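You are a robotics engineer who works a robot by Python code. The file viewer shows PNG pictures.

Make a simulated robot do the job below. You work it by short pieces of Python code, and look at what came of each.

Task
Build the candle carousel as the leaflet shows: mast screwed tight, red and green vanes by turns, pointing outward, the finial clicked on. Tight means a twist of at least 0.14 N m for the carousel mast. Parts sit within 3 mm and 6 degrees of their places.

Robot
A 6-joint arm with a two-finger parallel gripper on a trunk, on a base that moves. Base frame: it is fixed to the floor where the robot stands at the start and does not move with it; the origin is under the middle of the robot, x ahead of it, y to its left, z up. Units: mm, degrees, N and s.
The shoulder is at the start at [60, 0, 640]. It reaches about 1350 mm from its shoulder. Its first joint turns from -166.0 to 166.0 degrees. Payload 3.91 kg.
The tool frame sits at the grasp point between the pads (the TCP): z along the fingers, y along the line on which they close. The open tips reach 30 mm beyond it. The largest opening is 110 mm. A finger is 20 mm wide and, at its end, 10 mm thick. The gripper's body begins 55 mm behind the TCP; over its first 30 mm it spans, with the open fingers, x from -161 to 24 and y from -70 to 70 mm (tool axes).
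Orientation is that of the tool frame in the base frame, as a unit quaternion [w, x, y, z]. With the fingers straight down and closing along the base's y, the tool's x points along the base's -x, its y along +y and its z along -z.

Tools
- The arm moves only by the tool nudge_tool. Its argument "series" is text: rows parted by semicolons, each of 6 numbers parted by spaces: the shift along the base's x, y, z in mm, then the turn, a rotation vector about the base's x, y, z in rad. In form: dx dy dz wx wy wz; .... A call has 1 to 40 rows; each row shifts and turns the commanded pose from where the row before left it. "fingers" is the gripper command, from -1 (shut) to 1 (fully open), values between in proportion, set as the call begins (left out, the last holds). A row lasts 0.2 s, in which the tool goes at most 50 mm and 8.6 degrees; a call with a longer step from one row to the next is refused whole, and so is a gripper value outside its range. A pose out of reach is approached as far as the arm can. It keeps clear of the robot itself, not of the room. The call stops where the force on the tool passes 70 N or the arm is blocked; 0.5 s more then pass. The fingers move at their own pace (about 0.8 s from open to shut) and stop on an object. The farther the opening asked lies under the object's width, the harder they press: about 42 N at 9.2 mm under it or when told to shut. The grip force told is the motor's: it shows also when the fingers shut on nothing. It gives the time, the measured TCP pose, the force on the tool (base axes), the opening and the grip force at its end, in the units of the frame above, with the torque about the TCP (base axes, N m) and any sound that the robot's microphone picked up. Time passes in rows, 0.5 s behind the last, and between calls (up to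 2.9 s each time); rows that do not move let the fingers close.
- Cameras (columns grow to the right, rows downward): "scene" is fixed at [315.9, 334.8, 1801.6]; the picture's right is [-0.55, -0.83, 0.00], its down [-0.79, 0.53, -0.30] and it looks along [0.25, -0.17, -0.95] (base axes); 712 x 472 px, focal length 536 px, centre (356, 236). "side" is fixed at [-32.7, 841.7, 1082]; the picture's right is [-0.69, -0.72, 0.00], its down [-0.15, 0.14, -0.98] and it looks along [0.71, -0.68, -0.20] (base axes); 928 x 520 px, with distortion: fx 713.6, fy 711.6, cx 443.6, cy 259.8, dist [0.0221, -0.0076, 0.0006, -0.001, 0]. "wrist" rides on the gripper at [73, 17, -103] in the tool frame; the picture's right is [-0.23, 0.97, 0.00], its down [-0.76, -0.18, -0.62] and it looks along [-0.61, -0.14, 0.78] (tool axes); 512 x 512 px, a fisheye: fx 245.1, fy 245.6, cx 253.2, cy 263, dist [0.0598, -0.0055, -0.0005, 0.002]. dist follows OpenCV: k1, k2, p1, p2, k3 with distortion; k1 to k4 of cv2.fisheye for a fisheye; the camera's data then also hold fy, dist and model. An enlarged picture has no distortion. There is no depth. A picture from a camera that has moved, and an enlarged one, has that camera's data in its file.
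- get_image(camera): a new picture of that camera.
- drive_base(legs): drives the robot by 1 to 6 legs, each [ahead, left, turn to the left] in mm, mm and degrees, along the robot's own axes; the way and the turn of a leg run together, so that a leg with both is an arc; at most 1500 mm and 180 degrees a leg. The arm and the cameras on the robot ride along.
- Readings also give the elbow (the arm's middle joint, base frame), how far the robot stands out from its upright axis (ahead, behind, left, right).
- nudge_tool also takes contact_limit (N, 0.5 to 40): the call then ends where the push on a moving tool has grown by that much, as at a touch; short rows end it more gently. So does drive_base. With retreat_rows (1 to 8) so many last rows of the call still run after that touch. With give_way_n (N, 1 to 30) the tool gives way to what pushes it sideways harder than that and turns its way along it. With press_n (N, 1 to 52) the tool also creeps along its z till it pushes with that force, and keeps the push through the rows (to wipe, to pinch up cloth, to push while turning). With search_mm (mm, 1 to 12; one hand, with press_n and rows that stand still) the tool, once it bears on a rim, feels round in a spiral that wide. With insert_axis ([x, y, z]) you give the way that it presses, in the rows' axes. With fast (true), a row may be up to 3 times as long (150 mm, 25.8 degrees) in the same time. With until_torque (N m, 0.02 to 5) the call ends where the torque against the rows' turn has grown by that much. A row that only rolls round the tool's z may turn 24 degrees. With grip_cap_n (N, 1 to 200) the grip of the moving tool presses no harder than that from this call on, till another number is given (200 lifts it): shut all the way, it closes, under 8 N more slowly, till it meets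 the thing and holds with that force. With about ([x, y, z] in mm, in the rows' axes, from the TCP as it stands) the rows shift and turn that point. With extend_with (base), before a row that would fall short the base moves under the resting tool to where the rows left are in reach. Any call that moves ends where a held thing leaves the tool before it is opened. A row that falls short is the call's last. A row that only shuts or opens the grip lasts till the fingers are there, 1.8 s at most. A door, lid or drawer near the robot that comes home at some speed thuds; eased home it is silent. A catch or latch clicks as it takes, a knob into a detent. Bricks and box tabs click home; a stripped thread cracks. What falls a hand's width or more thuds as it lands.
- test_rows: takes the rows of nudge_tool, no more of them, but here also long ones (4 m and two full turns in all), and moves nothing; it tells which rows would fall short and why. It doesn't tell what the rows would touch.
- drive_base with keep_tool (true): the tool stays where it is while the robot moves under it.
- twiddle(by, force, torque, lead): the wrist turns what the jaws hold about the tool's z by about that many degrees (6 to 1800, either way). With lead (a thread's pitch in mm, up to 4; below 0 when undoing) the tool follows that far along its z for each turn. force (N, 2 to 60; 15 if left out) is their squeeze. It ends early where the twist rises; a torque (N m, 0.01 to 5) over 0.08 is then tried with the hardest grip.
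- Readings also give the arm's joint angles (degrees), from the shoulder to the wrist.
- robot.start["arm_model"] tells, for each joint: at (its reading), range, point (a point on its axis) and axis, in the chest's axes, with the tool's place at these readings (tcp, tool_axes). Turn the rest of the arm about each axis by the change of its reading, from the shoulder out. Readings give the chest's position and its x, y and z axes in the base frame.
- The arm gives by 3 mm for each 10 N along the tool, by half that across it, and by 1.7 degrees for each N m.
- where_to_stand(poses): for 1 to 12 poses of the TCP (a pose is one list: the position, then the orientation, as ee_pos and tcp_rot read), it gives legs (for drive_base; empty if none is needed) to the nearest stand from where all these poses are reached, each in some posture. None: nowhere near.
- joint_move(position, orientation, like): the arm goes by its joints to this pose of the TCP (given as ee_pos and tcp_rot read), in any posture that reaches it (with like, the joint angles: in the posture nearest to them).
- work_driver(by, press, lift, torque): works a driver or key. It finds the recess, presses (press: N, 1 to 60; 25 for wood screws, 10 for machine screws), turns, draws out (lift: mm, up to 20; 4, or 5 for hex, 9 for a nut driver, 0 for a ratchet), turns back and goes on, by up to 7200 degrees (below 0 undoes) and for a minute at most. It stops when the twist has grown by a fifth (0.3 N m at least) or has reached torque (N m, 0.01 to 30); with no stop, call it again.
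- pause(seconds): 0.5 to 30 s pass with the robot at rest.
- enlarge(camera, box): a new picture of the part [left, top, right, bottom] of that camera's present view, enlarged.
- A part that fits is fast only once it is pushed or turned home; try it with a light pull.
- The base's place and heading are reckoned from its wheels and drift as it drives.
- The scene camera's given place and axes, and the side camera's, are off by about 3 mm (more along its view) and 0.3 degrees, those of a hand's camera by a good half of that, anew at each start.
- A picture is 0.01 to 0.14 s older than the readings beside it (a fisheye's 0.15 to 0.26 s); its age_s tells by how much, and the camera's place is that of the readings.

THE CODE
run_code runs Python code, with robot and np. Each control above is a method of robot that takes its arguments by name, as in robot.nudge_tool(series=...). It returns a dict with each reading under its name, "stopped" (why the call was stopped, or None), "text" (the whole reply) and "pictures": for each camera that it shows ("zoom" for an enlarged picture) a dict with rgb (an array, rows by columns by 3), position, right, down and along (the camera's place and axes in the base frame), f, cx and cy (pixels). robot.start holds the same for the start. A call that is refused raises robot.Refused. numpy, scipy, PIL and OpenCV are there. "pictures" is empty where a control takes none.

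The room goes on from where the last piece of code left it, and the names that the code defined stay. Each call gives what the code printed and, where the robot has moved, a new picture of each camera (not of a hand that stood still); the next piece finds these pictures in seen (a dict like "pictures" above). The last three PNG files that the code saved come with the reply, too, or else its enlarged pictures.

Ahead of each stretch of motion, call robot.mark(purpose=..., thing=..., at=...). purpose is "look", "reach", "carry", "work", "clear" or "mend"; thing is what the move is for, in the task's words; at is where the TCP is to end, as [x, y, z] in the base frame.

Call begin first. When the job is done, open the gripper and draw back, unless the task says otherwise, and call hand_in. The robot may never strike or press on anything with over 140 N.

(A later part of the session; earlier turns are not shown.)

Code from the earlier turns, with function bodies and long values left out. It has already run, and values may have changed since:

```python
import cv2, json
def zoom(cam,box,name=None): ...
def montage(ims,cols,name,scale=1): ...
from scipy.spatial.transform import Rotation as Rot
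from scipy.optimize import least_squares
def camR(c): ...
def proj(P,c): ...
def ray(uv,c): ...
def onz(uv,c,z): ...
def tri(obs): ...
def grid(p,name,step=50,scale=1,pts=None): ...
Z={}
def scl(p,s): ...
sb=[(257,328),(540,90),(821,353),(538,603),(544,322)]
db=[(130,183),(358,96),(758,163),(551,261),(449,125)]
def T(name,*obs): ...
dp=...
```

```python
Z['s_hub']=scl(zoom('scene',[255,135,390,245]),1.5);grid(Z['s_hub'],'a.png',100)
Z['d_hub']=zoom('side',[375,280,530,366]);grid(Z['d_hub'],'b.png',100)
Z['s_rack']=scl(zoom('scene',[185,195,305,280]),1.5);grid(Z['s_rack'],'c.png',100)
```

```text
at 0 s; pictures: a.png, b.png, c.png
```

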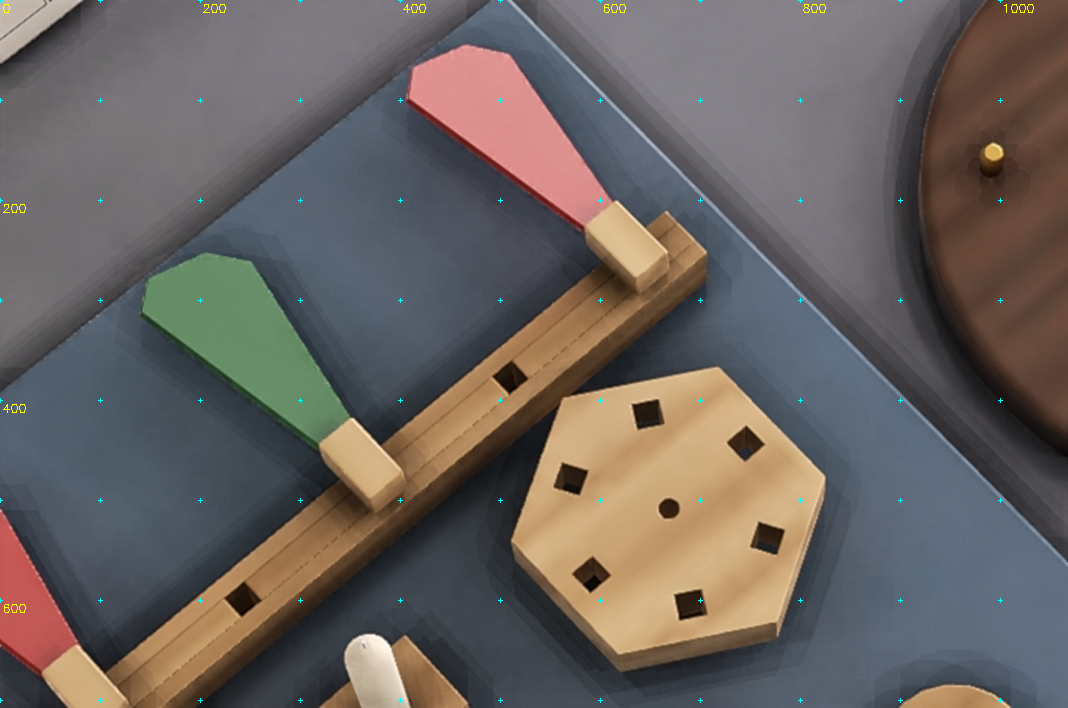

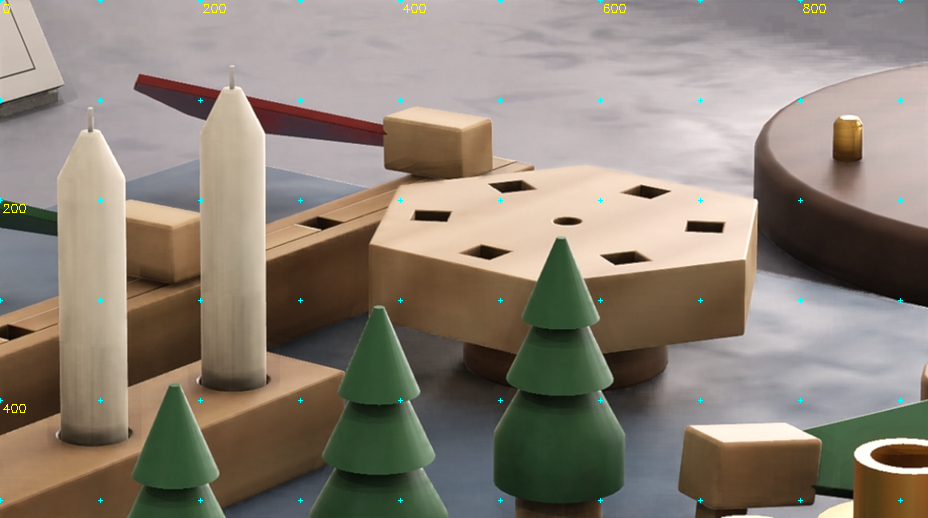

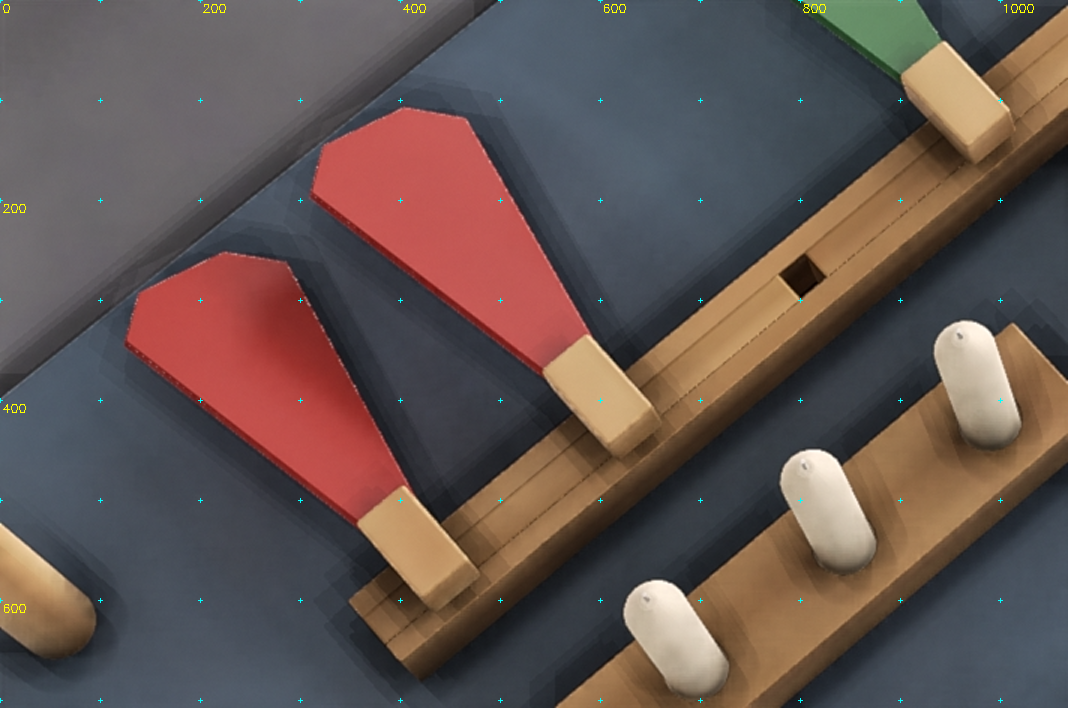

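```python
trees=[T('tree',('s_tree',a),('d_tree',b)) for a,b in [((282,314),(170,121)),((435,181),(311,67)),((585,51),(437,20))]]
hold=[T('holder',('s_tree',a),('d_tree',b)) for a,b in [((365,599),(313,353)),((507,472),(448,285)),((646,347),(569,224)),((781,225),(677,170))]]
cand=[T('candle',('s_cand',a),('d_cand',b)) for a,b in [((349,533),(294,136)),((502,406),(426,97)),((652,280),(546,61)),((799,157),(657,28))]]
hubc=T('hub',('s_hub',(669,508)),('d_hub',(567,221)))
hh=[T('hubhole',('s_hub',a),('d_hub',b)) for a,b in [((571,479),(431,216)),((648,413),(512,186)),((745,443),(646,191)),((767,538),(705,227)),((690,604),(626,258)),((591,574),(487,252))]]
for h in hh: print(np.hypot(*(h-hubc)[:2]),np.degrees(np.arctan2(*(h-hubc)[1::-1])))
T('rackhole',('s_hub',(510,377)),('d_hub',(320,223)))
T('rackhole',('s_cand',(649,103)),('d_cand',(483,237)))
T('mast tip',('s_v1',(236,53)),('d_mast',(448,70)))
T('mast shoulder',('s_v1',(286,94)),('d_mast',(453,171)))
for a,b in [((207,519),(141,178)),((179,567),(84,238)),((210,648),(87,368)),((270,668),(152,419))]: T('v1 blade',('s_v1',a),('d_v1',b))
for a,b in [((705,323),(759,116)),((757,358),(799,141)),((780,461),(838,190)),((750,519),(830,218))]: T('v2 blade',('s_v2',a),('d_tree',b))
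def wid(c,u1,u2,P): # width in mm at P
    return np.linalg.norm(np.array(u1)-u2)/c['f']*((np.array(P)-c['position'])@c['along'])
def zat(uv,c,xy):
    d=ray(uv,c);t=((np.array(xy[:2])-c['position'][:2])@d[:2])/(d[:2]@d[:2]);return (c['position']+t*d)
c=Z['d_tree']
print('tree: bottom',zat((173,355),c,trees[0]),'trunk top',zat((172,311),c,trees[0]),'cyl top',zat((172,280),c,trees[0]))
print('tree widths',wid(c,(122,300),(223,300),trees[0]),wid(c,(139,350),(207,350),trees[0]))
print('holder: bottom',zat((313,476),c,hold[0]),'flange',zat((313,412),c,hold[0]),wid(c,(270,353),(356,353),hold[0]),wid(c,(239,413),(387,413),hold[0]),wid(c,(275,470),(351,470),hold[0]),wid(c,(283,353),(343,353),hold[0]))
c=Z['d_cand']
print('candle',zat((302,411),c,cand[0]),zat((296,196),c,cand[0]),zat((294,155),c,cand[0]),wid(c,(270,300),(328,300),cand[0]))
c=Z['d_disc'];P=[560,478.9,778]
print('disc',wid(c,(40,310),(702,255),P),wid(c,(301,277),(449,265),P),wid(c,(309,350),(346,350),dp[2]))
P=[533.9,407.3,790];print('finial',zat((806,256),c,P),zat((805,186),c,P),zat((804,150),c,P),zat((804,120),c,P),wid(c,(742,135),(867,135),P),wid(c,(762,230),(850,230),P))
c=Z['d_base'];P=[630.3,-72.7,780]
print('base',zat((447,207),c,P),zat((447,173),c,P),wid(c,(402,190),(492,190),P),wid(c,(438,150),(460,150),P),wid(c,(36,215),(868,262),P))
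```

```text
tree [531.27 360.58 833.67] [0.84, 0.84]
tree [540.08 301.76 833.65] [0.65, 0.65]
tree [548.98 242.73 833.18] [0.53, 0.53]
holder [451.82 384.59 800.23] [0.45, 0.45]
holder [460.14 329.46 800.03] [0.46, 0.46]
holder [468.57 274.06 799.84] [0.39, 0.39]
holder [477.09 218.84 799.48] [0.26, 0.26]
candle [609.24 393.53 858.25] [0.66, 0.66]
candle [615.69 349.12 858.16] [0.55, 0.55]
candle [622.58 304.67 857.99] [0.58, 0.58]
candle [629.33 260.31 857.79] [0.56, 0.56]
hub [633.18 154.3  801.44] [0.18, 0.18]
hubhole [657.92 174.34 801.46] [0.18, 0.18]
hubhole [663.08 142.51 801.41] [0.13, 0.13]
hubhole [637.9  122.79 801.5 ] [0.03, 0.03]
hubhole [608.22 134.42 801.28] [0.02, 0.02]
hubhole [603.42 165.96 801.45] [0.07, 0.07]
hubhole [628.12 185.85 801.65] [0.09, 0.09]
31.839076562078326 39.01298019348419
32.14090592421518 -21.529575854534464
31.86252300110109 -81.4716247932795
31.912763094308403 -141.4666789775007
31.96253835909299 158.60655072840638
31.951325743968372 99.1038671242452
rackhole [701.43 169.84 789.64] [0.03, 0.03]
rackhole [684.57 278.63 790.09] [0.02, 0.02]
mast tip [715.2  469.99 986.95] [0.2, 0.2]
mast shoulder [715.47 470.2  958.18] [0.28, 0.28]
v1 blade [703.43 559.64 804.19] [0.49, 0.49]
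v1 blade [699.25 572.08 797.43] [0.49, 0.49]
v1 blade [683.95 579.05 779.74] [0.6, 0.6]
v1 blade [674.92 571.6  770.75] [1.1, 1.1]
v2 blade [510.05 139.65 789.36] [0.06, 0.06]
v2 blade [498.63 133.46 782.55] [0.38, 0.38]
v2 blade [477.92 140.87 773.82] [0.31, 0.31]
v2 blade [471.43 153.2  769.75] [0.35, 0.35]
tree: bottom [531.77 361.17 768.45] trunk top [531.85 361.27 780.92] cyl top [531.79 361.19 789.65]
tree widths 26.486528730951076 17.832514393115574
holder: bottom [452.15 384.94 768.56] flange [452.14 384.93 785.15] 20.64372164747166 35.5264046956489 18.24328889776565 14.40259649823604
candle [609.71 394.2  788.94] [609.59 394.04 843.46] [609.69 394.17 853.7 ] 13.877395732035508
disc 112.57964998686565 25.164759544441768 5.9319461291798605
finial [534.34 407.87 768.12] [534.28 407.79 781.31] [534.3  407.82 788.06] [534.23 407.73 793.66] 21.98679587316391 15.478704294707391
base [630.02 -72.9  777.64] [630.29 -72.7  787.07] 24.184821293309025 5.911845205031095 223.93168527370847
at 0 s; pictures: none, as the robot has not moved
```

```python
Z['d_grip']=zoom('side',[230,0,620,230]);
tcp=np.array(robot.start['ee_pos'])
def qR(q): return Rot.from_quat([q[1],q[2],q[3],q[0]])
R0=qR(robot.start['tcp_rot'])
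def tipc(tcp,R,w):
    return np.array([tcp+R.apply([sx*10,sy*(w/2+d),30]) for sy in(-1,1) for sx in (-1,1) for d in (0,10)])
grid(Z['d_grip'],'a.png',100,pts=tipc(tcp,R0,110))
Z['s_grip']=scl(zoom('scene',[100,340,320,472]),1.5);grid(Z['s_grip'],'b.png',100,pts=tipc(tcp,R0,110))
w=scl(robot.start['pictures']['wrist'],2);grid(w,'c.png',100,pts=np.vstack([tipc(tcp,R0,110),dp,hold,trees,[[533.94,407.27,804.32]]]))
sc=robot.start['pictures']['scene'];sd=robot.start['pictures']['side']
for a,b in [((41,98),(96,154)),((150,213),(170,356)),((304,96),(386,296))]: print(tri([(a,sc),(b,sd)]))
```

```text
(array([1011.29,  500.53, 1023.75]), [0.08, 0.08])
(array([867.84, 479.33, 763.57]), [0.93, 0.93])
(array([927.6 ,  66.43, 759.66]), [1.02, 1.02])
at 0 s; pictures: a.png, b.png, c.png
```

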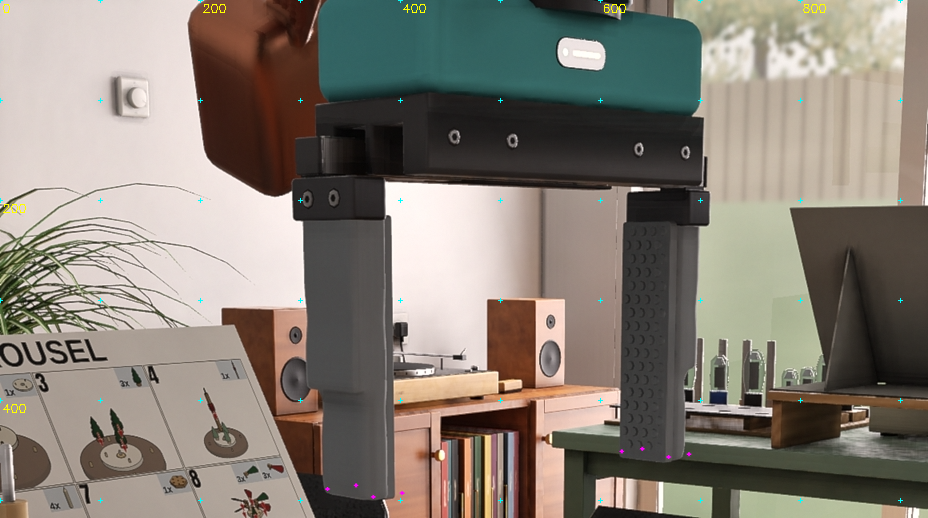

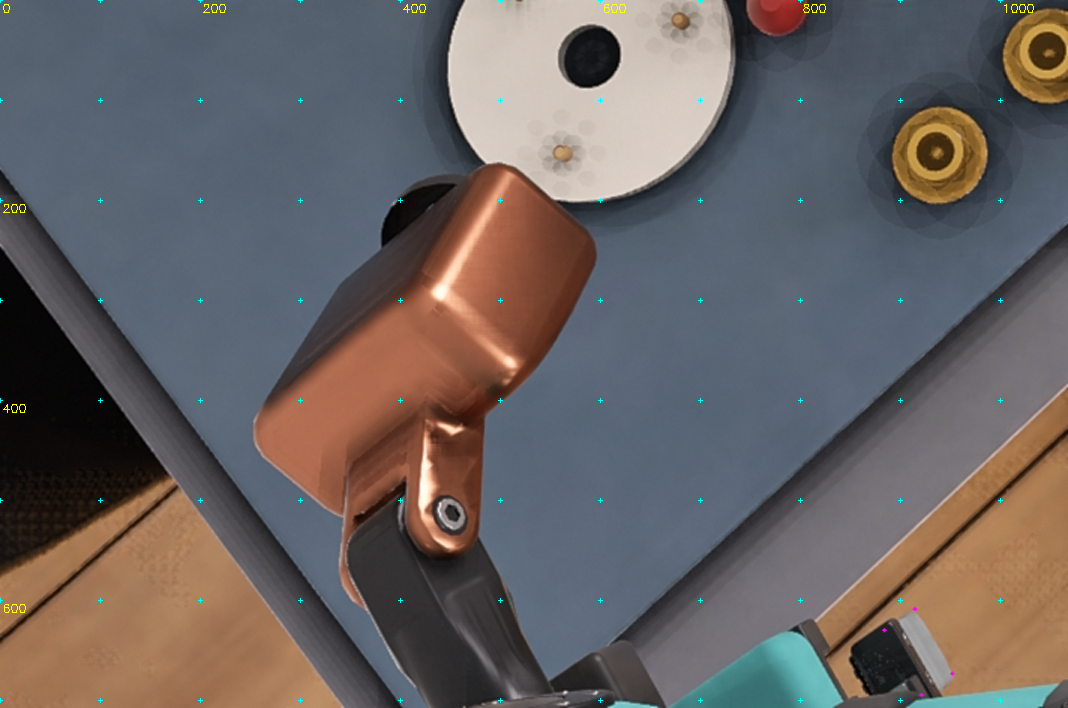

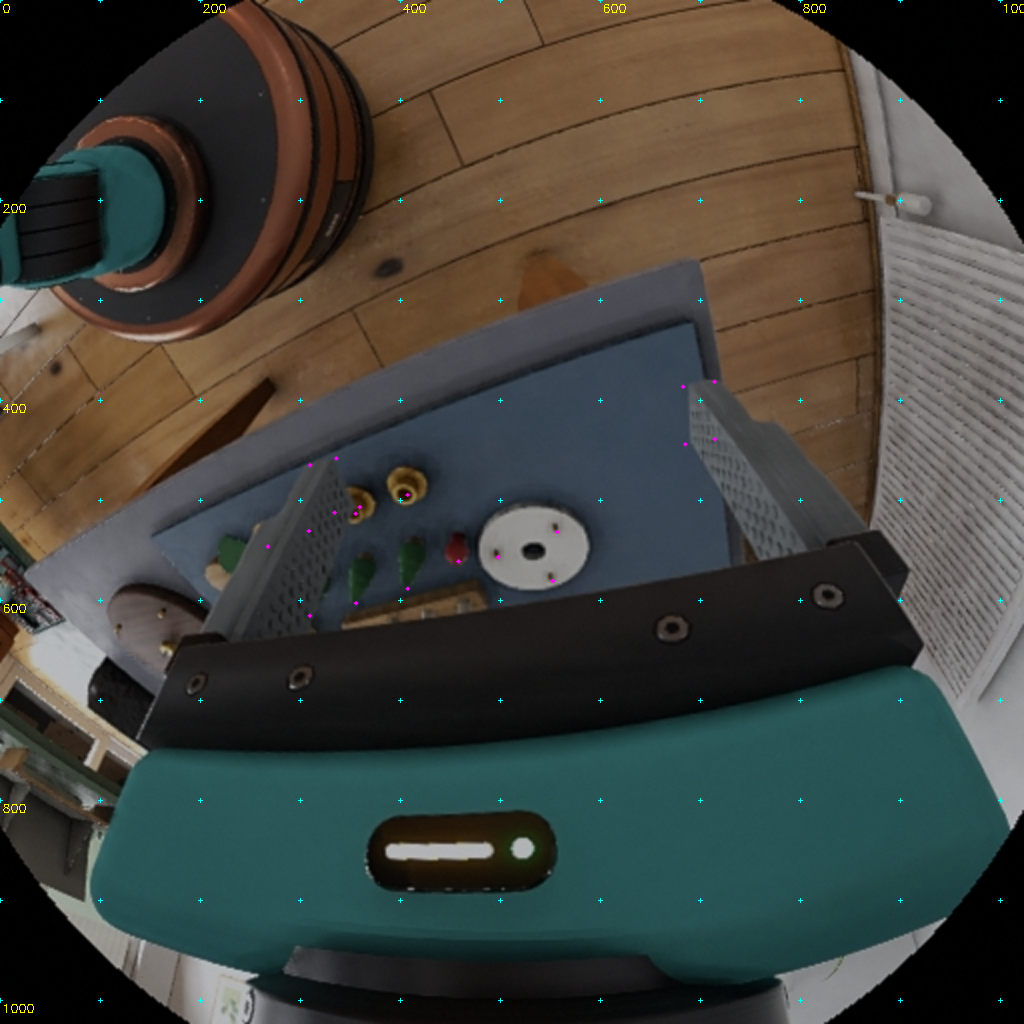

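```python
c=Z['s_grip']
for uv in [(500,163),(597,255),(520,380),(440,293),(253,435),(335,515),(345,280),(382,235),(450,177),(450,512)]:
    print(uv,[R0.inv().apply(onz(uv,c,z)-tcp).round(0) for z in (1105,1140,1175)])
Z['d_grip2']=zoom('side',[290,0,420,100]);grid(Z['d_grip2'],'a.png',100)
c=Z['d_grip']
for uv in [(275,195),(205,155),(188,10),(310,45)]:
    d=ray(uv,c)
    print(uv,[R0.inv().apply(c['position']+d*(y-c['position'][1])/d[1]-tcp).round(0) for y in (470,510,550)])
```

```text
(500, 163) [array([-162.,  -43.,  -57.]), array([-155.,  -50.,  -92.]), array([-147.,  -56., -127.])]
(597, 255) [array([-128.,  -53.,  -57.]), array([-122.,  -59.,  -92.]), array([-116.,  -65., -127.])]
(520, 380) [array([-112.,  -21.,  -57.]), array([-107.,  -29.,  -92.]), array([-101.,  -37., -127.])]
(440, 293) [array([-142.,  -15.,  -57.]), array([-135.,  -23.,  -92.]), array([-129.,  -31., -127.])]
(253, 435) [array([-138.,   42.,  -57.]), array([-131.,   31.,  -92.]), array([-125.,   20., -127.])]
(335, 515) [array([-109.,   33.,  -57.]), array([-104.,   23.,  -92.]), array([ -99.,   12., -127.])]
(345, 280) [array([-159.,    4.,  -57.]), array([-151.,   -5.,  -92.]), array([-143.,  -14., -127.])]
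(382, 235) [array([-163.,   -9.,  -57.]), array([-155.,  -17.,  -92.]), array([-148.,  -26., -127.])]
(450, 177) [array([-167.,  -31.,  -57.]), array([-159.,  -38.,  -92.]), array([-151.,  -45., -127.])]
(450, 512) [array([-94.,   9., -57.]), array([-89.,  -1., -92.]), array([ -85.,  -10., -127.])]
(275, 195) [array([-175.,  -39.,  -55.]), array([-119.,    1.,  -52.]), array([-64.,  41., -50.])]
(205, 155) [array([-221.,  -39.,  -71.]), array([-161.,    1.,  -67.]), array([-100.,   41.,  -63.])]
(188, 10) [array([-229.,  -39., -127.]), array([-168.,    1., -117.]), array([-107.,   41., -107.])]
(310, 45) [array([-151.,  -39., -107.]), array([-98.,   1., -99.]), array([-45.,  41., -91.])]
at 0 s; pictures: a.png
```

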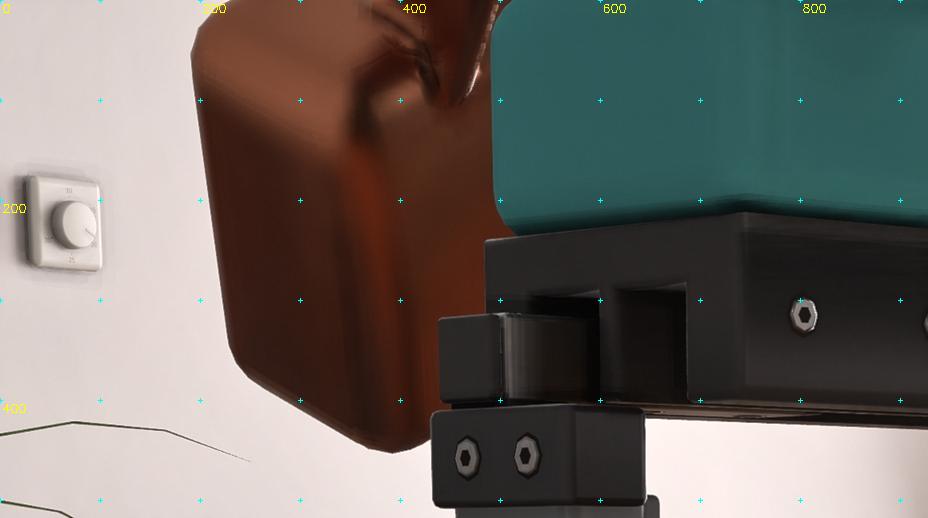

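```python
RD=Rot.from_quat([0,1,0,0])
def Ry(yaw,tilt=0):
    # tilt>0: the hand leans toward the housing's side (tool -x), fingers point toward tool +x
    return Rot.from_euler('z',yaw,degrees=True)*Rot.from_euler('y',tilt,degrees=True)*RD
S={'last':robot.start}
def pose():
    r=S['last'];return np.array(r['ee_pos'],float),qR(r['tcp_rot'])
def yawof(R):
    y=R.apply([0,1,0]);return np.degrees(np.arctan2(-y[0],y[1]))
def show(r):
    S['last']=r
    print('t',r['t'],'pos',r['ee_pos'],'yaw %.1f'%yawof(qR(r['tcp_rot'])),'z-axis',qR(r['tcp_rot']).apply([0,0,1]).round(3).tolist(),'F',r['force'],'T',r['torque'],'w',r['width'],'gf',r['gripper_force'],'stop',r['stopped'])
    ex=[l for l in r['text'].split('\n') if not l.startswith(('t:','ee_pos','tcp_rot','force:','torque:','width','gripper_force','joint angles','elbow','robot x','stands out','chest'))]
    if ex: print('   ',' | '.join(ex))
    return r
def fing(w): return float(np.clip(w/55-1,-1,1))
def dense(pts,rad):
    pts=[np.array(p,float) for p in pts];out=[pts[0]]
    for i in range(1,len(pts)-1):
        a,b,c=pts[i-1],pts[i],pts[i+1];la=np.linalg.norm(b-a);lc=np.linalg.norm(c-b)
        ra=min(rad,la*(0.5 if i>1 else 0.7));rc=min(rad,lc*(0.5 if i<len(pts)-2 else 0.7))
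        p0=b+(a-b)/la*ra;p2=b+(c-b)/lc*rc
        out+=list(np.linspace(out[-1],p0,30)[1:])
        out+=[(1-t)**2*p0+2*t*(1-t)*b+t*t*p2 for t in np.linspace(0,1,30)[1:]]
    out+=list(np.linspace(out[-1],pts[-1],60)[1:])
    return np.array(out)
def plan(pts,R=None,win=(0,1),v=42,w=7.8,rad=60,dyaw=None,start=None,ramp=2.5):
    p0,Ra=start or pose()
    P=dense([p0]+list(pts),rad);s=np.r_[0,np.cumsum(np.linalg.norm(np.diff(P,axis=0),axis=1))]+np.arange(len(P))*1e-9
    u=np.linspace(0,1,800);P=np.array([np.interp(u*s[-1],s,P[:,k]) for k in range(3)]).T
    if R is None:R=Ra
    if dyaw is None:
        dy=0
    else: dy=dyaw
    res=(Rot.from_euler('z',-dy,degrees=True)*R*Ra.inv()).as_rotvec()
    g=np.clip((u-win[0])/(win[1]-win[0]),0,1);g=0.5*g+0.5*g*g*(3-2*g)
    Rs=Rot.from_rotvec(np.outer(g,[0,0,np.radians(dy)]))*Rot.from_rotvec(np.outer(g,res))*Ra
    da=np.degrees((Rs[1:]*Rs[:-1].inv()).magnitude());dl=np.linalg.norm(np.diff(P,axis=0),axis=1)
    m=np.r_[0,np.cumsum(np.maximum(dl/v,da/w))]+u*1e-9;M=m[-1]
    n=max(2,int(np.ceil(M+min(ramp,M)*0.8)))
    while True:
        k=np.arange(n)+.5;sp=np.minimum(1,np.minimum(k,n-k)/ramp);sp=sp/sp.sum()*M
        if sp.max()<=1.02:break
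        n+=1
    tt=np.r_[0,np.cumsum(sp)];ui=np.interp(tt,m,u)
    Pi=np.array([np.interp(ui,u,P[:,k]) for k in range(3)]).T;gi=np.interp(ui,u,g)
    Ri=Rot.from_rotvec(np.outer(gi,[0,0,np.radians(dy)]))*Rot.from_rotvec(np.outer(gi,res))*Ra
    rows=np.c_[np.diff(Pi,axis=0),(Ri[1:]*Ri[:-1].inv()).as_rotvec()]
    S['plan']=(Pi,Ri)
    return rows
def ser(rows): return '; '.join(' '.join(('%.3f'%x if i<3 else '%.5f'%x) for i,x in enumerate(r)) for r in rows)
def run(rows,**k):
    rows=list(rows)
    while rows:
        r=robot.nudge_tool(series=ser(rows[:40]),**k);rows=rows[40:];show(r)
        if r['stopped']:break
    return r
def go(pts,R=None,width=None,kw={},**k):
    rows=plan(pts,R,**k);kk=dict(kw)
    if width is not None:kk['fingers']=fing(width)
    return run(rows,**kk)
mid=(dp[0]+dp[2])/2;d=dp[0]-dp[2];yawD=np.degrees(np.arctan2(d[1],d[0]))+90;print(mid,yawD,np.linalg.norm(d))
rows=plan([[mid[0],mid[1],960],[mid[0],mid[1],845]],Ry(yawD),win=(0,0.6),rad=90);print(len(rows))
print(robot.test_rows(series=ser(rows))['text'])
robot.mark(purpose='reach',thing='white disc',at=[mid[0],mid[1],811])
r=run(rows,fingers=fing(86))
```

```text
[564.09 497.25 788.75] 76.6868304862695 65.30267698279272
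16
every row is in reach
t 4.4 pos [560.5, 494.9, 846.2] yaw 76.7 z-axis [-0.002, -0.001, -1.0] F [0.9, -0.4, 0.3] T [0.02, -0.02, 0.01] w 85.8 gf 0.1 stop None
    joints allow a turn about the tool's z of: [200.0, -140.0]
at 4 s; pictures: scene, wrist, side
```

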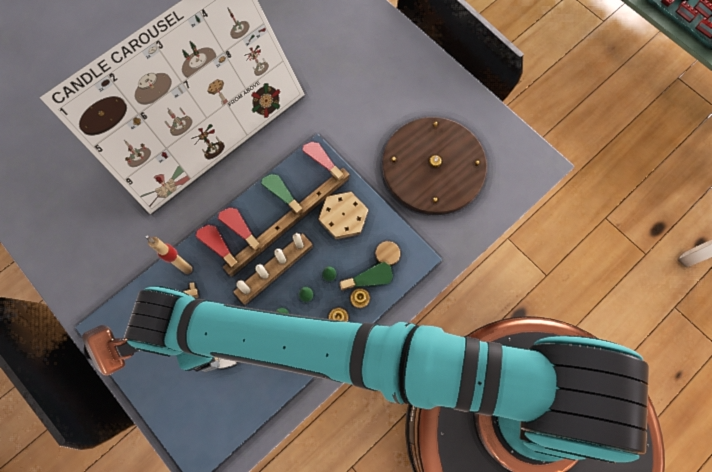

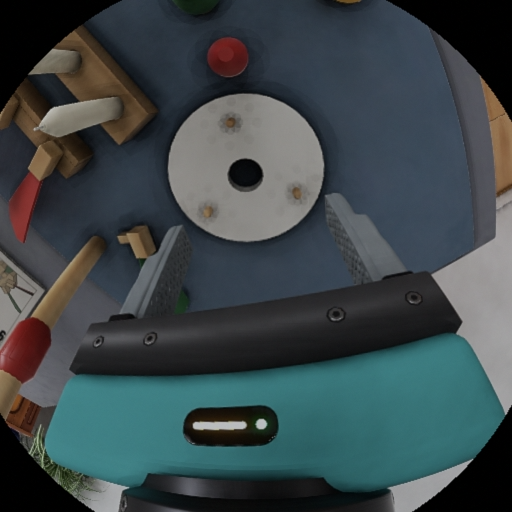

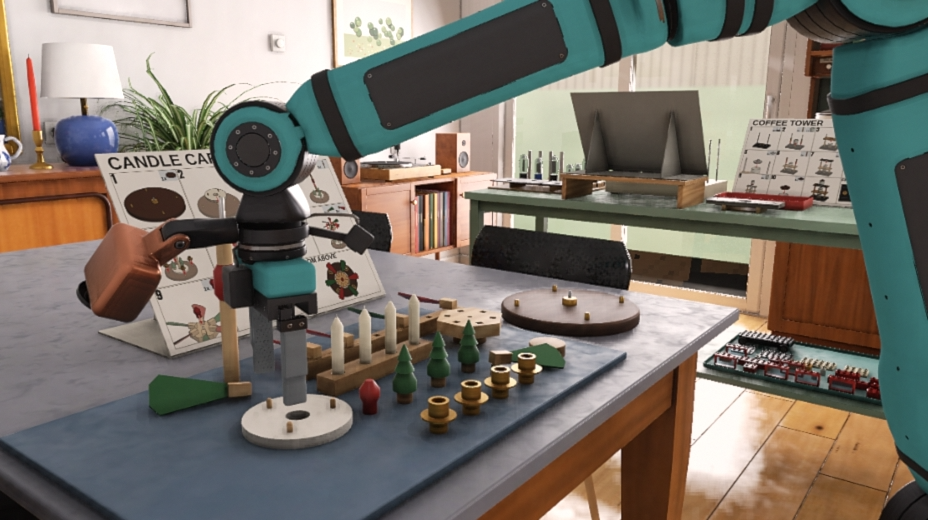

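```python
print(S['last']['text'])
def snap(key,cam,box,name=None,s=1,pts=None,step=100):
    p=zoom(cam,box)
    if s!=1:p=scl(p,s)
    p['tcp'],p['R']=pose();p['cam']=cam;p['w']=S['last']['width'];Z[key]=p
    if name:grid(p,name,step,pts=pts)
    return p
tcp,R=pose()
pts=np.vstack([tipc(tcp,R,85.8),dp,[[533.94,407.27,804.32]],cand])
p=snap('w1','wrist',[150,30,370,280],'a.png',2,pts)
print(p['position'],p['along'],p['f'],p['cx'],p['cy'],p['rgb'].shape)
p=snap('d1','side',[200,320,390,440],'b.png',1,pts)
```

```text
t: 4.4
ee_pos: [560.5, 494.9, 846.2]
tcp_rot: [-0.001, -0.62, 0.784, 0.0]
force: [0.9, -0.4, 0.3]
torque: [0.02, -0.02, 0.01]
width: 85.8
gripper_force: 0.1
joint angles: [-44.7, 12.6, 0.0, 98.6, -0.1, 68.8, -32.0]
elbow: [184.3, 122.1, 1211.0]
joints allow a turn about the tool's z of: [200.0, -140.0]
robot x, y, heading: [1.0, 1.9, 0.2]
stands out: [656.0, 305.0, 654.0, 305.0]
chest position: [61.4, 2.0, 639.9]
chest axes: [[1.0, 0.0, -0.0031], [0.0, 1.0, -0.0021], [0.0031, 0.0021, 1.0]]
[528.3 429.8 949.5] [ 0.28  0.56 -0.78] 691.0 478.9 972.9 (1024, 1024, 3)
at 4 s; pictures: a.png, b.png
```

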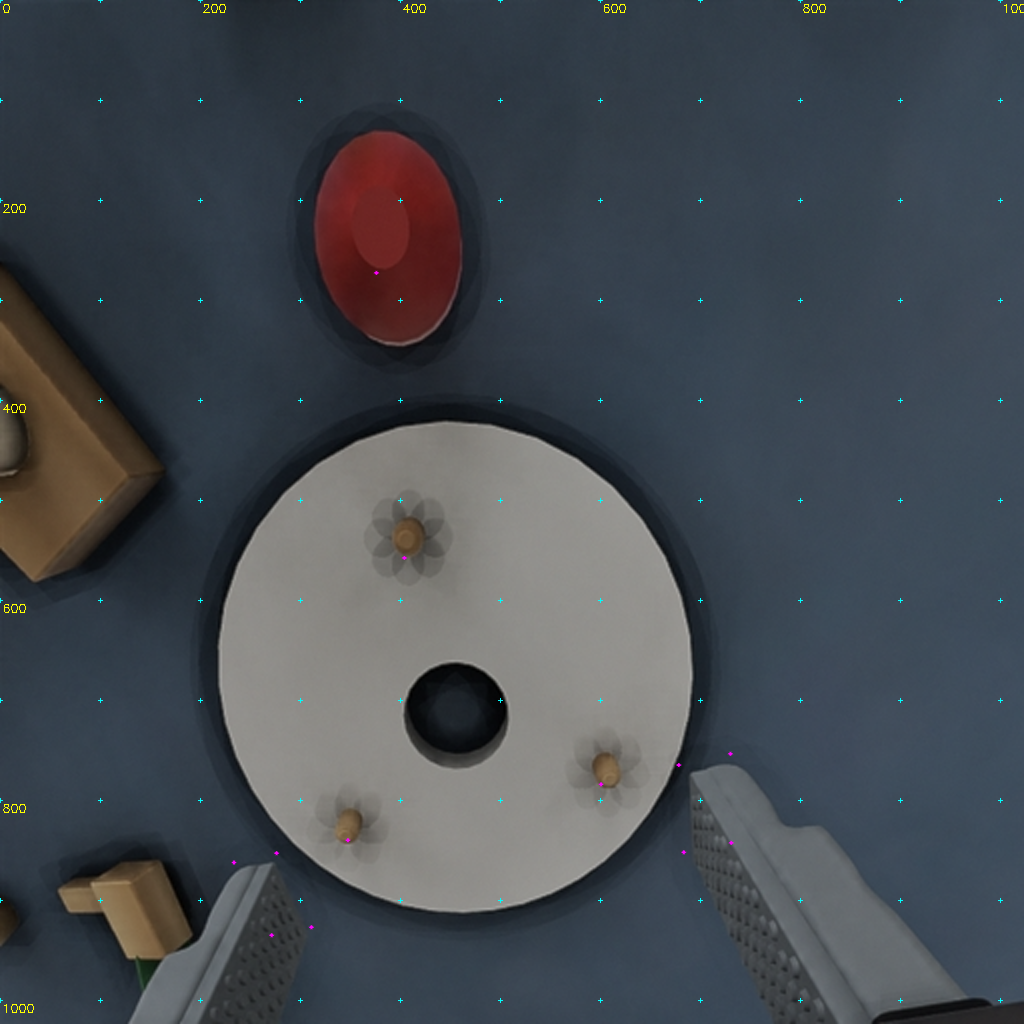

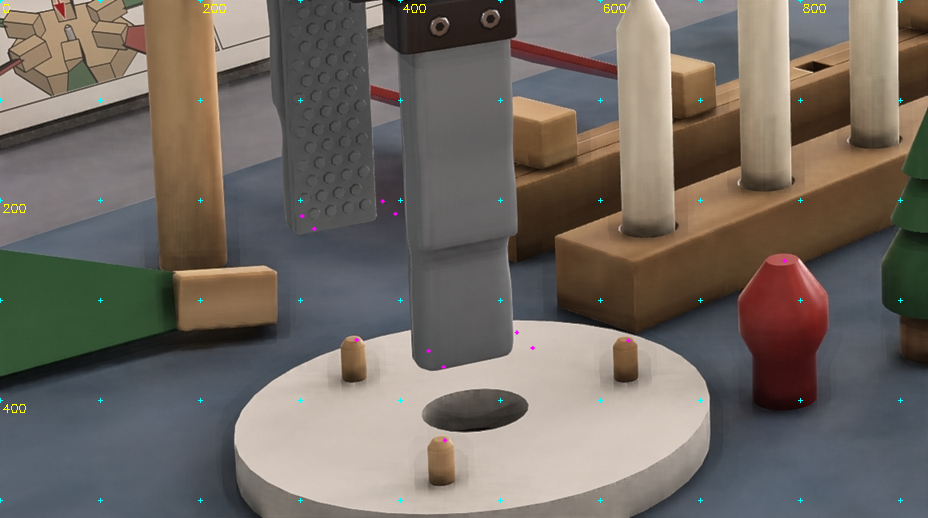

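```python
p=snap('w1b','wrist',[20,40,170,190],'a.png',2,np.vstack([cand]))
p=snap('w1c','wrist',[180,95,320,235],'b.png',2)
p=snap('d1b','side',[215,235,370,345],'c.png',1)
```

```text
at 4 s; pictures: a.png, b.png, c.png
```

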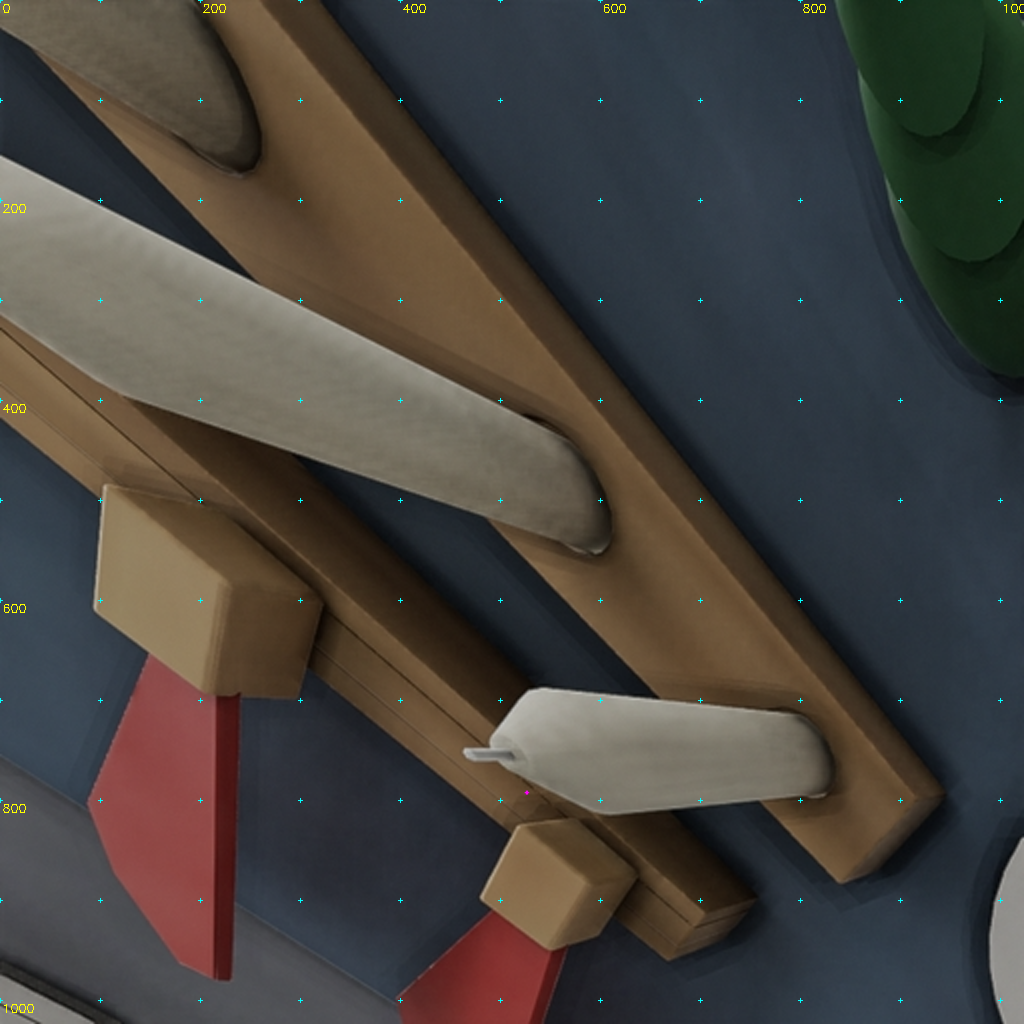

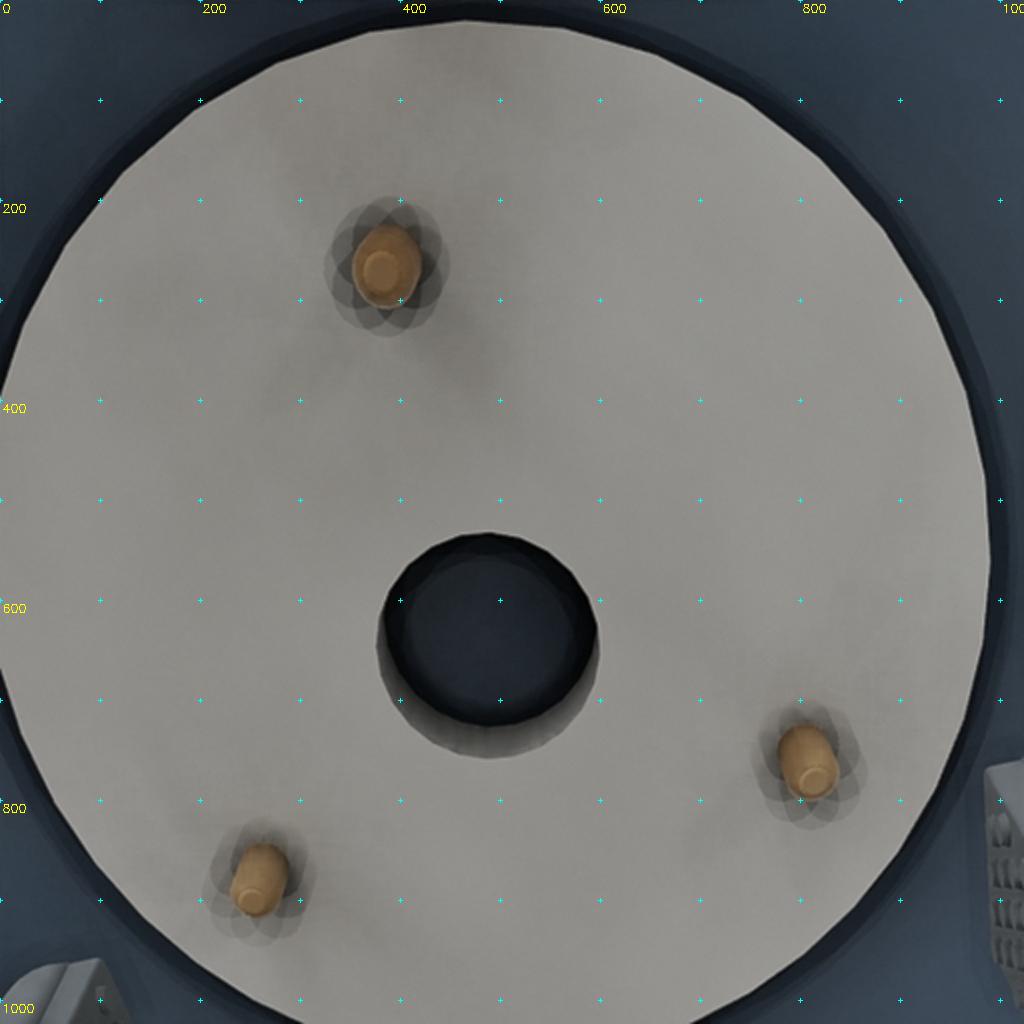

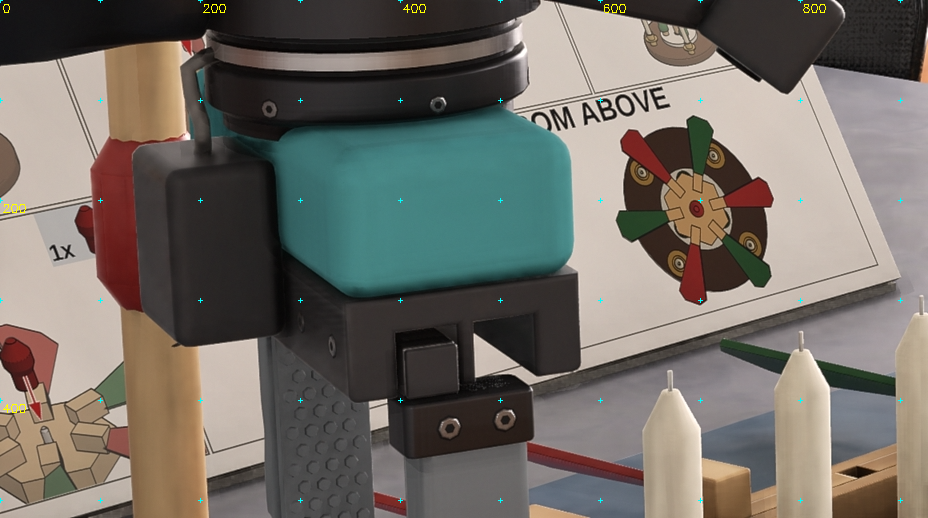

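```python
st_tcp=np.array(robot.start['ee_pos'])
Z['w0']=scl(robot.start['pictures']['wrist'],2)
for k in Z:
    if 'cam' not in Z[k]:
        Z[k].update(cam={'s':'scene','d':'side','w':'wrist'}[k[0]],tcp=st_tcp,R=R0,w=109.9)
OBS=[]
def ob(name,*obs,s=1.5):
    for k,uv in obs: OBS.append((name,k,np.array(uv,float),s))
for i,(a,b) in enumerate(zip(sb,db)): ob('b%d'%i,('s_base',a),('d_base',b))
for i,(a,b,c_) in enumerate([((320,259),(205,172),(252,901)),((620,311),(584,173),(381,270)),((404,553),(327,312),(814,780))]): ob('dp%d'%i,('s_disc',a),('d_disc',b),('w1c',c_))
ob('fin',('s_disc',(788,277)),('d_disc',(803,62)),('w1',(381,226)))
for i,(a,b) in enumerate([((282,314),(170,121)),((435,181),(311,67)),((585,51),(437,20))]): ob('tree%d'%i,('s_tree',a),('d_tree',b),s=2.5)
for i,(a,b) in enumerate([((365,599),(313,353)),((507,472),(448,285)),((646,347),(569,224)),((781,225),(677,170))]): ob('hold%d'%i,('s_tree',a),('d_tree',b))
for i,(a,b) in enumerate([((349,533),(294,136)),((502,406),(426,97)),((652,280),(546,61)),((799,157),(657,28))]): ob('cand%d'%i,('s_cand',a),('d_cand',b),s=2)
ob('cand0',('w1b',(467,753)),s=3)
ob('hub',('s_hub',(669,508)),('d_hub',(567,221)))
for i,(a,b) in enumerate([((571,479),(431,216)),((648,413),(512,186)),((745,443),(646,191)),((767,538),(705,227)),((690,604),(626,258)),((591,574),(487,252))]): ob('hh%d'%i,('s_hub',a),('d_hub',b))
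ob('masttip',('s_v1',(236,53)),('d_mast',(448,70)))
ob('mastsh',('s_v1',(286,94)),('d_mast',(453,171)),s=2)
ob('crack',('s_cand',(396,693)),('d_cand',(291,447)),('w1b',(918,793)),s=4)
ob('dp0',('w0',(550,577)));ob('dp1',('w0',(496,553)));ob('dp2',('w0',(556,527)));ob('hold0',('w0',(403,492)))
# tool-fixed: name T:kind:sx:sy
ob('T:fs:-1:1',('d_grip2',(467,456)),('d1b',(449,427)));ob('T:fs:1:1',('d_grip2',(526,455)),('d1b',(504,419)))
ob('T:b2:1:1',('d_grip',(454,136)),('w0',(828,595)));ob('T:b1:1:1',('d_grip',(512,140)),('w0',(672,628)))
ob('T:b1:1:-1',('d_grip',(638,148)),('w0',(300,678)));ob('T:b2:1:-1',('d_grip',(685,152)),('w0',(196,684)))
ob('T:b2:-1:1',('d1b',(332,346)),s=2);ob('T:b1:-1:1',('d1b',(300,323)),s=3)
ob('T:ti:1:-1',('d1',(337,227)),('d_grip',(645,460)),s=3);ob('T:to:1:1',('d1',(470,363)),('d_grip',(347,497)),s=3)
ob('T:tc:1:-1',('w1',(273,863)),s=3);ob('T:tc:1:1',('w1',(691,773)),s=3)
TF={'fs':([5,15,-52],[3,5,5],True),'b1':([23,30,-72],[4,10,10],False),'b2':([23,55,-72],[4,10,10],False),
    'ti':([0,0.5,30],[.01,1,.4],True),'to':([0,10,30],[.01,1,.4],True),'tc':([9.3,0.5,29.5],[.7,1,.7],True)}
CAL={'scene':np.zeros(6),'side':np.zeros(6),'wrist':np.zeros(6)}
def pkey(p): return tuple(np.round(p['tcp'],1))
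def cor(p,cal=None,dp_=None):
    cal=cal or CAL;x=cal[p['cam']];Rc=camR(p);q=dict(p)
    pos=p['position']+Rc.T@x[:3];Rn=Rot.from_rotvec(np.radians(x[3:])).as_matrix()@Rc
    if dp_ is not None and p['cam']=='wrist':
        Rd=Rot.from_rotvec(np.radians(dp_[3:])).as_matrix();pos=p['tcp']+dp_[:3]+Rd@(pos-p['tcp']);Rn=Rn@Rd.T
    q['position']=pos;q['right'],q['down'],q['along']=Rn;return q
PT={};DP={}
def bundle(sp=0.6,sr=0.1,verbose=True):
    names=sorted({o[0] for o in OBS if not o[0].startswith('T:')});tf=sorted(TF)
    pk=sorted({pkey(Z[o[1]]) for o in OBS if o[0].startswith('T:') or Z[o[1]]['cam']=='wrist'})
    x0=[CAL['scene'],CAL['side'],CAL['wrist']]+[DP.get(k,np.zeros(6)) for k in pk]+[np.array(TF[k][0],float) for k in tf]
    for n in names: x0.append(PT[n] if n in PT else tri([(o[2],cor(Z[o[1]])) for o in OBS if o[0]==n])[0])
    x0=np.concatenate(x0);i1=18;i2=i1+6*len(pk);i3=i2+3*len(tf)
    byk={}
    for j,o in enumerate(OBS): byk.setdefault(o[1],[]).append(j)
    def res(x):
        cal={'scene':x[:6],'side':x[6:12],'wrist':x[12:18]};D=dict(zip(pk,x[i1:i2].reshape(-1,6)));F=dict(zip(tf,x[i2:i3].reshape(-1,3)));P=dict(zip(names,x[i3:].reshape(-1,3)))
        out=np.zeros((len(OBS),2))
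        for k,js in byk.items():
            p=Z[k];d=D.get(pkey(p),np.zeros(6));c=cor(p,cal,d);X=[]
            for j in js:
                n=OBS[j][0]
                if n.startswith('T:'):
                    _,kind,sx,sy=n.split(':');f=F[kind].copy()
                    if TF[kind][2]:f[1]+=p['w']/2
                    f*= [int(sx),int(sy),1];X.append(p['tcp']+d[:3]+(Rot.from_rotvec(np.radians(d[3:]))*p['R']).apply(f))
                else:X.append(P[n])
            out[js]=(proj(X,c)-[OBS[j][2] for j in js])/np.array([OBS[j][3] for j in js])[:,None]
        pri=[x[:6]/[2.5,2.5,5,.25,.25,.25],x[6:12]/[2.5,2.5,5,.25,.25,.25],x[12:18]/[1.5,1.5,2.5,.15,.15,.15],(x[i1:i2].reshape(-1,6)/[sp,sp,sp,sr,sr,sr]).ravel()]+[(F[k]-TF[k][0])/TF[k][1] for k in tf]
        return np.concatenate([out.ravel()]+pri)
    s=least_squares(res,x0,loss='soft_l1',f_scale=2.5);x=s.x
    CAL.update(scene=x[:6],side=x[6:12],wrist=x[12:18]);DP.update(zip(pk,x[i1:i2].reshape(-1,6)));PT.update(zip(names,x[i3:].reshape(-1,3)))
    S['TF']=dict(zip(tf,x[i2:i3].reshape(-1,3)))
    if verbose:
        print(CAL);print({k:DP[k] for k in pk});print(S['TF'])
        e=s.fun[:2*len(OBS)].reshape(-1,2);print('rms',np.sqrt((e**2).mean()))
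        for o,r_ in zip(OBS,e):
            if np.abs(r_).max()>1.8:print('  big',o[0],o[1],r_*o[3])
bundle()
for n in PT:print(n,PT[n])
```

```text
{'scene': array([ 1.45, -0.61, -1.66,  0.11, -0.04, -0.18]), 'side': array([ 1.37, -0.47,  0.43, -0.13, -0.1 ,  0.15]), 'wrist': array([-0.38, -0.99,  2.47,  0.16, -0.12, -0.04])}
{(np.float64(308.2), np.float64(509.0), np.float64(1047.9)): array([ 0.26, -0.25,  0.15, -0.05, -0.2 , -0.03]), (np.float64(560.5), np.float64(494.9), np.float64(846.2)): array([-0.19,  0.4 , -0.21, -0.01,  0.11,  0.01])}
{'b1': array([ 24.36,  24.93, -64.  ]), 'b2': array([ 24.22,  45.63, -63.94]), 'fs': array([  5.45,  15.16, -48.57]), 'tc': array([ 8.46,  0.9 , 29.2 ]), 'ti': array([ 0.  ,  1.7 , 30.04]), 'to': array([ 0.  ,  8.87, 29.95])}
rms 0.4500975950954226
  big crack s_cand [-7.31  1.7 ]
b0 [677.48  -2.81 791.51]
b1 [ 695.27 -123.89  791.85]
b2 [ 574.29 -141.73  791.82]
b3 [556.28 -20.73 791.77]
b4 [625.78 -72.03 804.92]
cand0 [606.81 391.86 860.87]
cand1 [613.04 347.79 860.73]
cand2 [619.74 303.44 860.71]
cand3 [626.29 259.2  860.67]
crack [588.02 408.32 791.41]
dp0 [593.76 488.15 791.27]
dp1 [548.67 440.59 791.  ]
dp2 [530.03 503.57 791.21]
fin [531.15 406.01 807.15]
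hh0 [654.33 173.54 804.93]
hh1 [659.35 141.82 805.  ]
hh2 [634.13 122.25 805.19]
hh3 [604.56 133.92 804.95]
hh4 [599.89 165.33 805.  ]
hh5 [624.59 185.02 805.08]
hold0 [449.24 383.69 803.16]
hold1 [457.42 328.74 803.14]
hold2 [465.69 273.49 803.14]
hold3 [474.03 218.43 802.97]
hub [629.57 153.66 805.01]
mastsh [713.64 468.38 959.92]
masttip [713.47 468.19 988.64]
tree0 [528.71 359.54 836.4 ]
tree1 [537.29 300.84 836.59]
tree2 [545.97 241.97 836.32]
at 4 s; pictures: none, as the robot has not moved
```

```python
mid=(PT['dp0']+PT['dp2'])/2;d=PT['dp0']-PT['dp2'];yawD=np.degrees(np.arctan2(d[1],d[0]))+90;print(mid,yawD)
robot.mark(purpose='reach',thing='white disc',at=[mid[0],mid[1],812.5])
r=go([[mid[0],mid[1],812.5]],Ry(yawD),win=(0,.5),v=12,kw=dict(contact_limit=4))
if not r['stopped']:
    r=run([np.zeros(6)],fingers=-1)
p=snap('w2','wrist',[150,100,370,320],'a.png',2)
p=snap('d2','side',[220,360,375,455],'b.png',1)
```

```text
[561.89 495.86 791.24] 76.39859893682974
t 6.4 pos [563.7, 497.9, 811.8] yaw 76.7 z-axis [-0.003, -0.002, -1.0] F [-0.4, 0.4, 0.3] T [0.0, 0.0, -0.02] w 85.8 gf 0.1 stop None
    joints allow a turn about the tool's z of: [200.0, -140.0]
t 7.3 pos [562.9, 497.8, 812.7] yaw 76.7 z-axis [-0.003, -0.002, -1.0] F [0.0, -0.4, -0.3] T [0.0, 0.02, 0.06] w 70.3 gf 41.8 stop None
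    mean force: [-0.21, 0.05, 0.15] | joints allow a turn about the tool's z of: [200.0, -140.0]
at 7 s; pictures: scene, wrist, side, a.png, b.png
```

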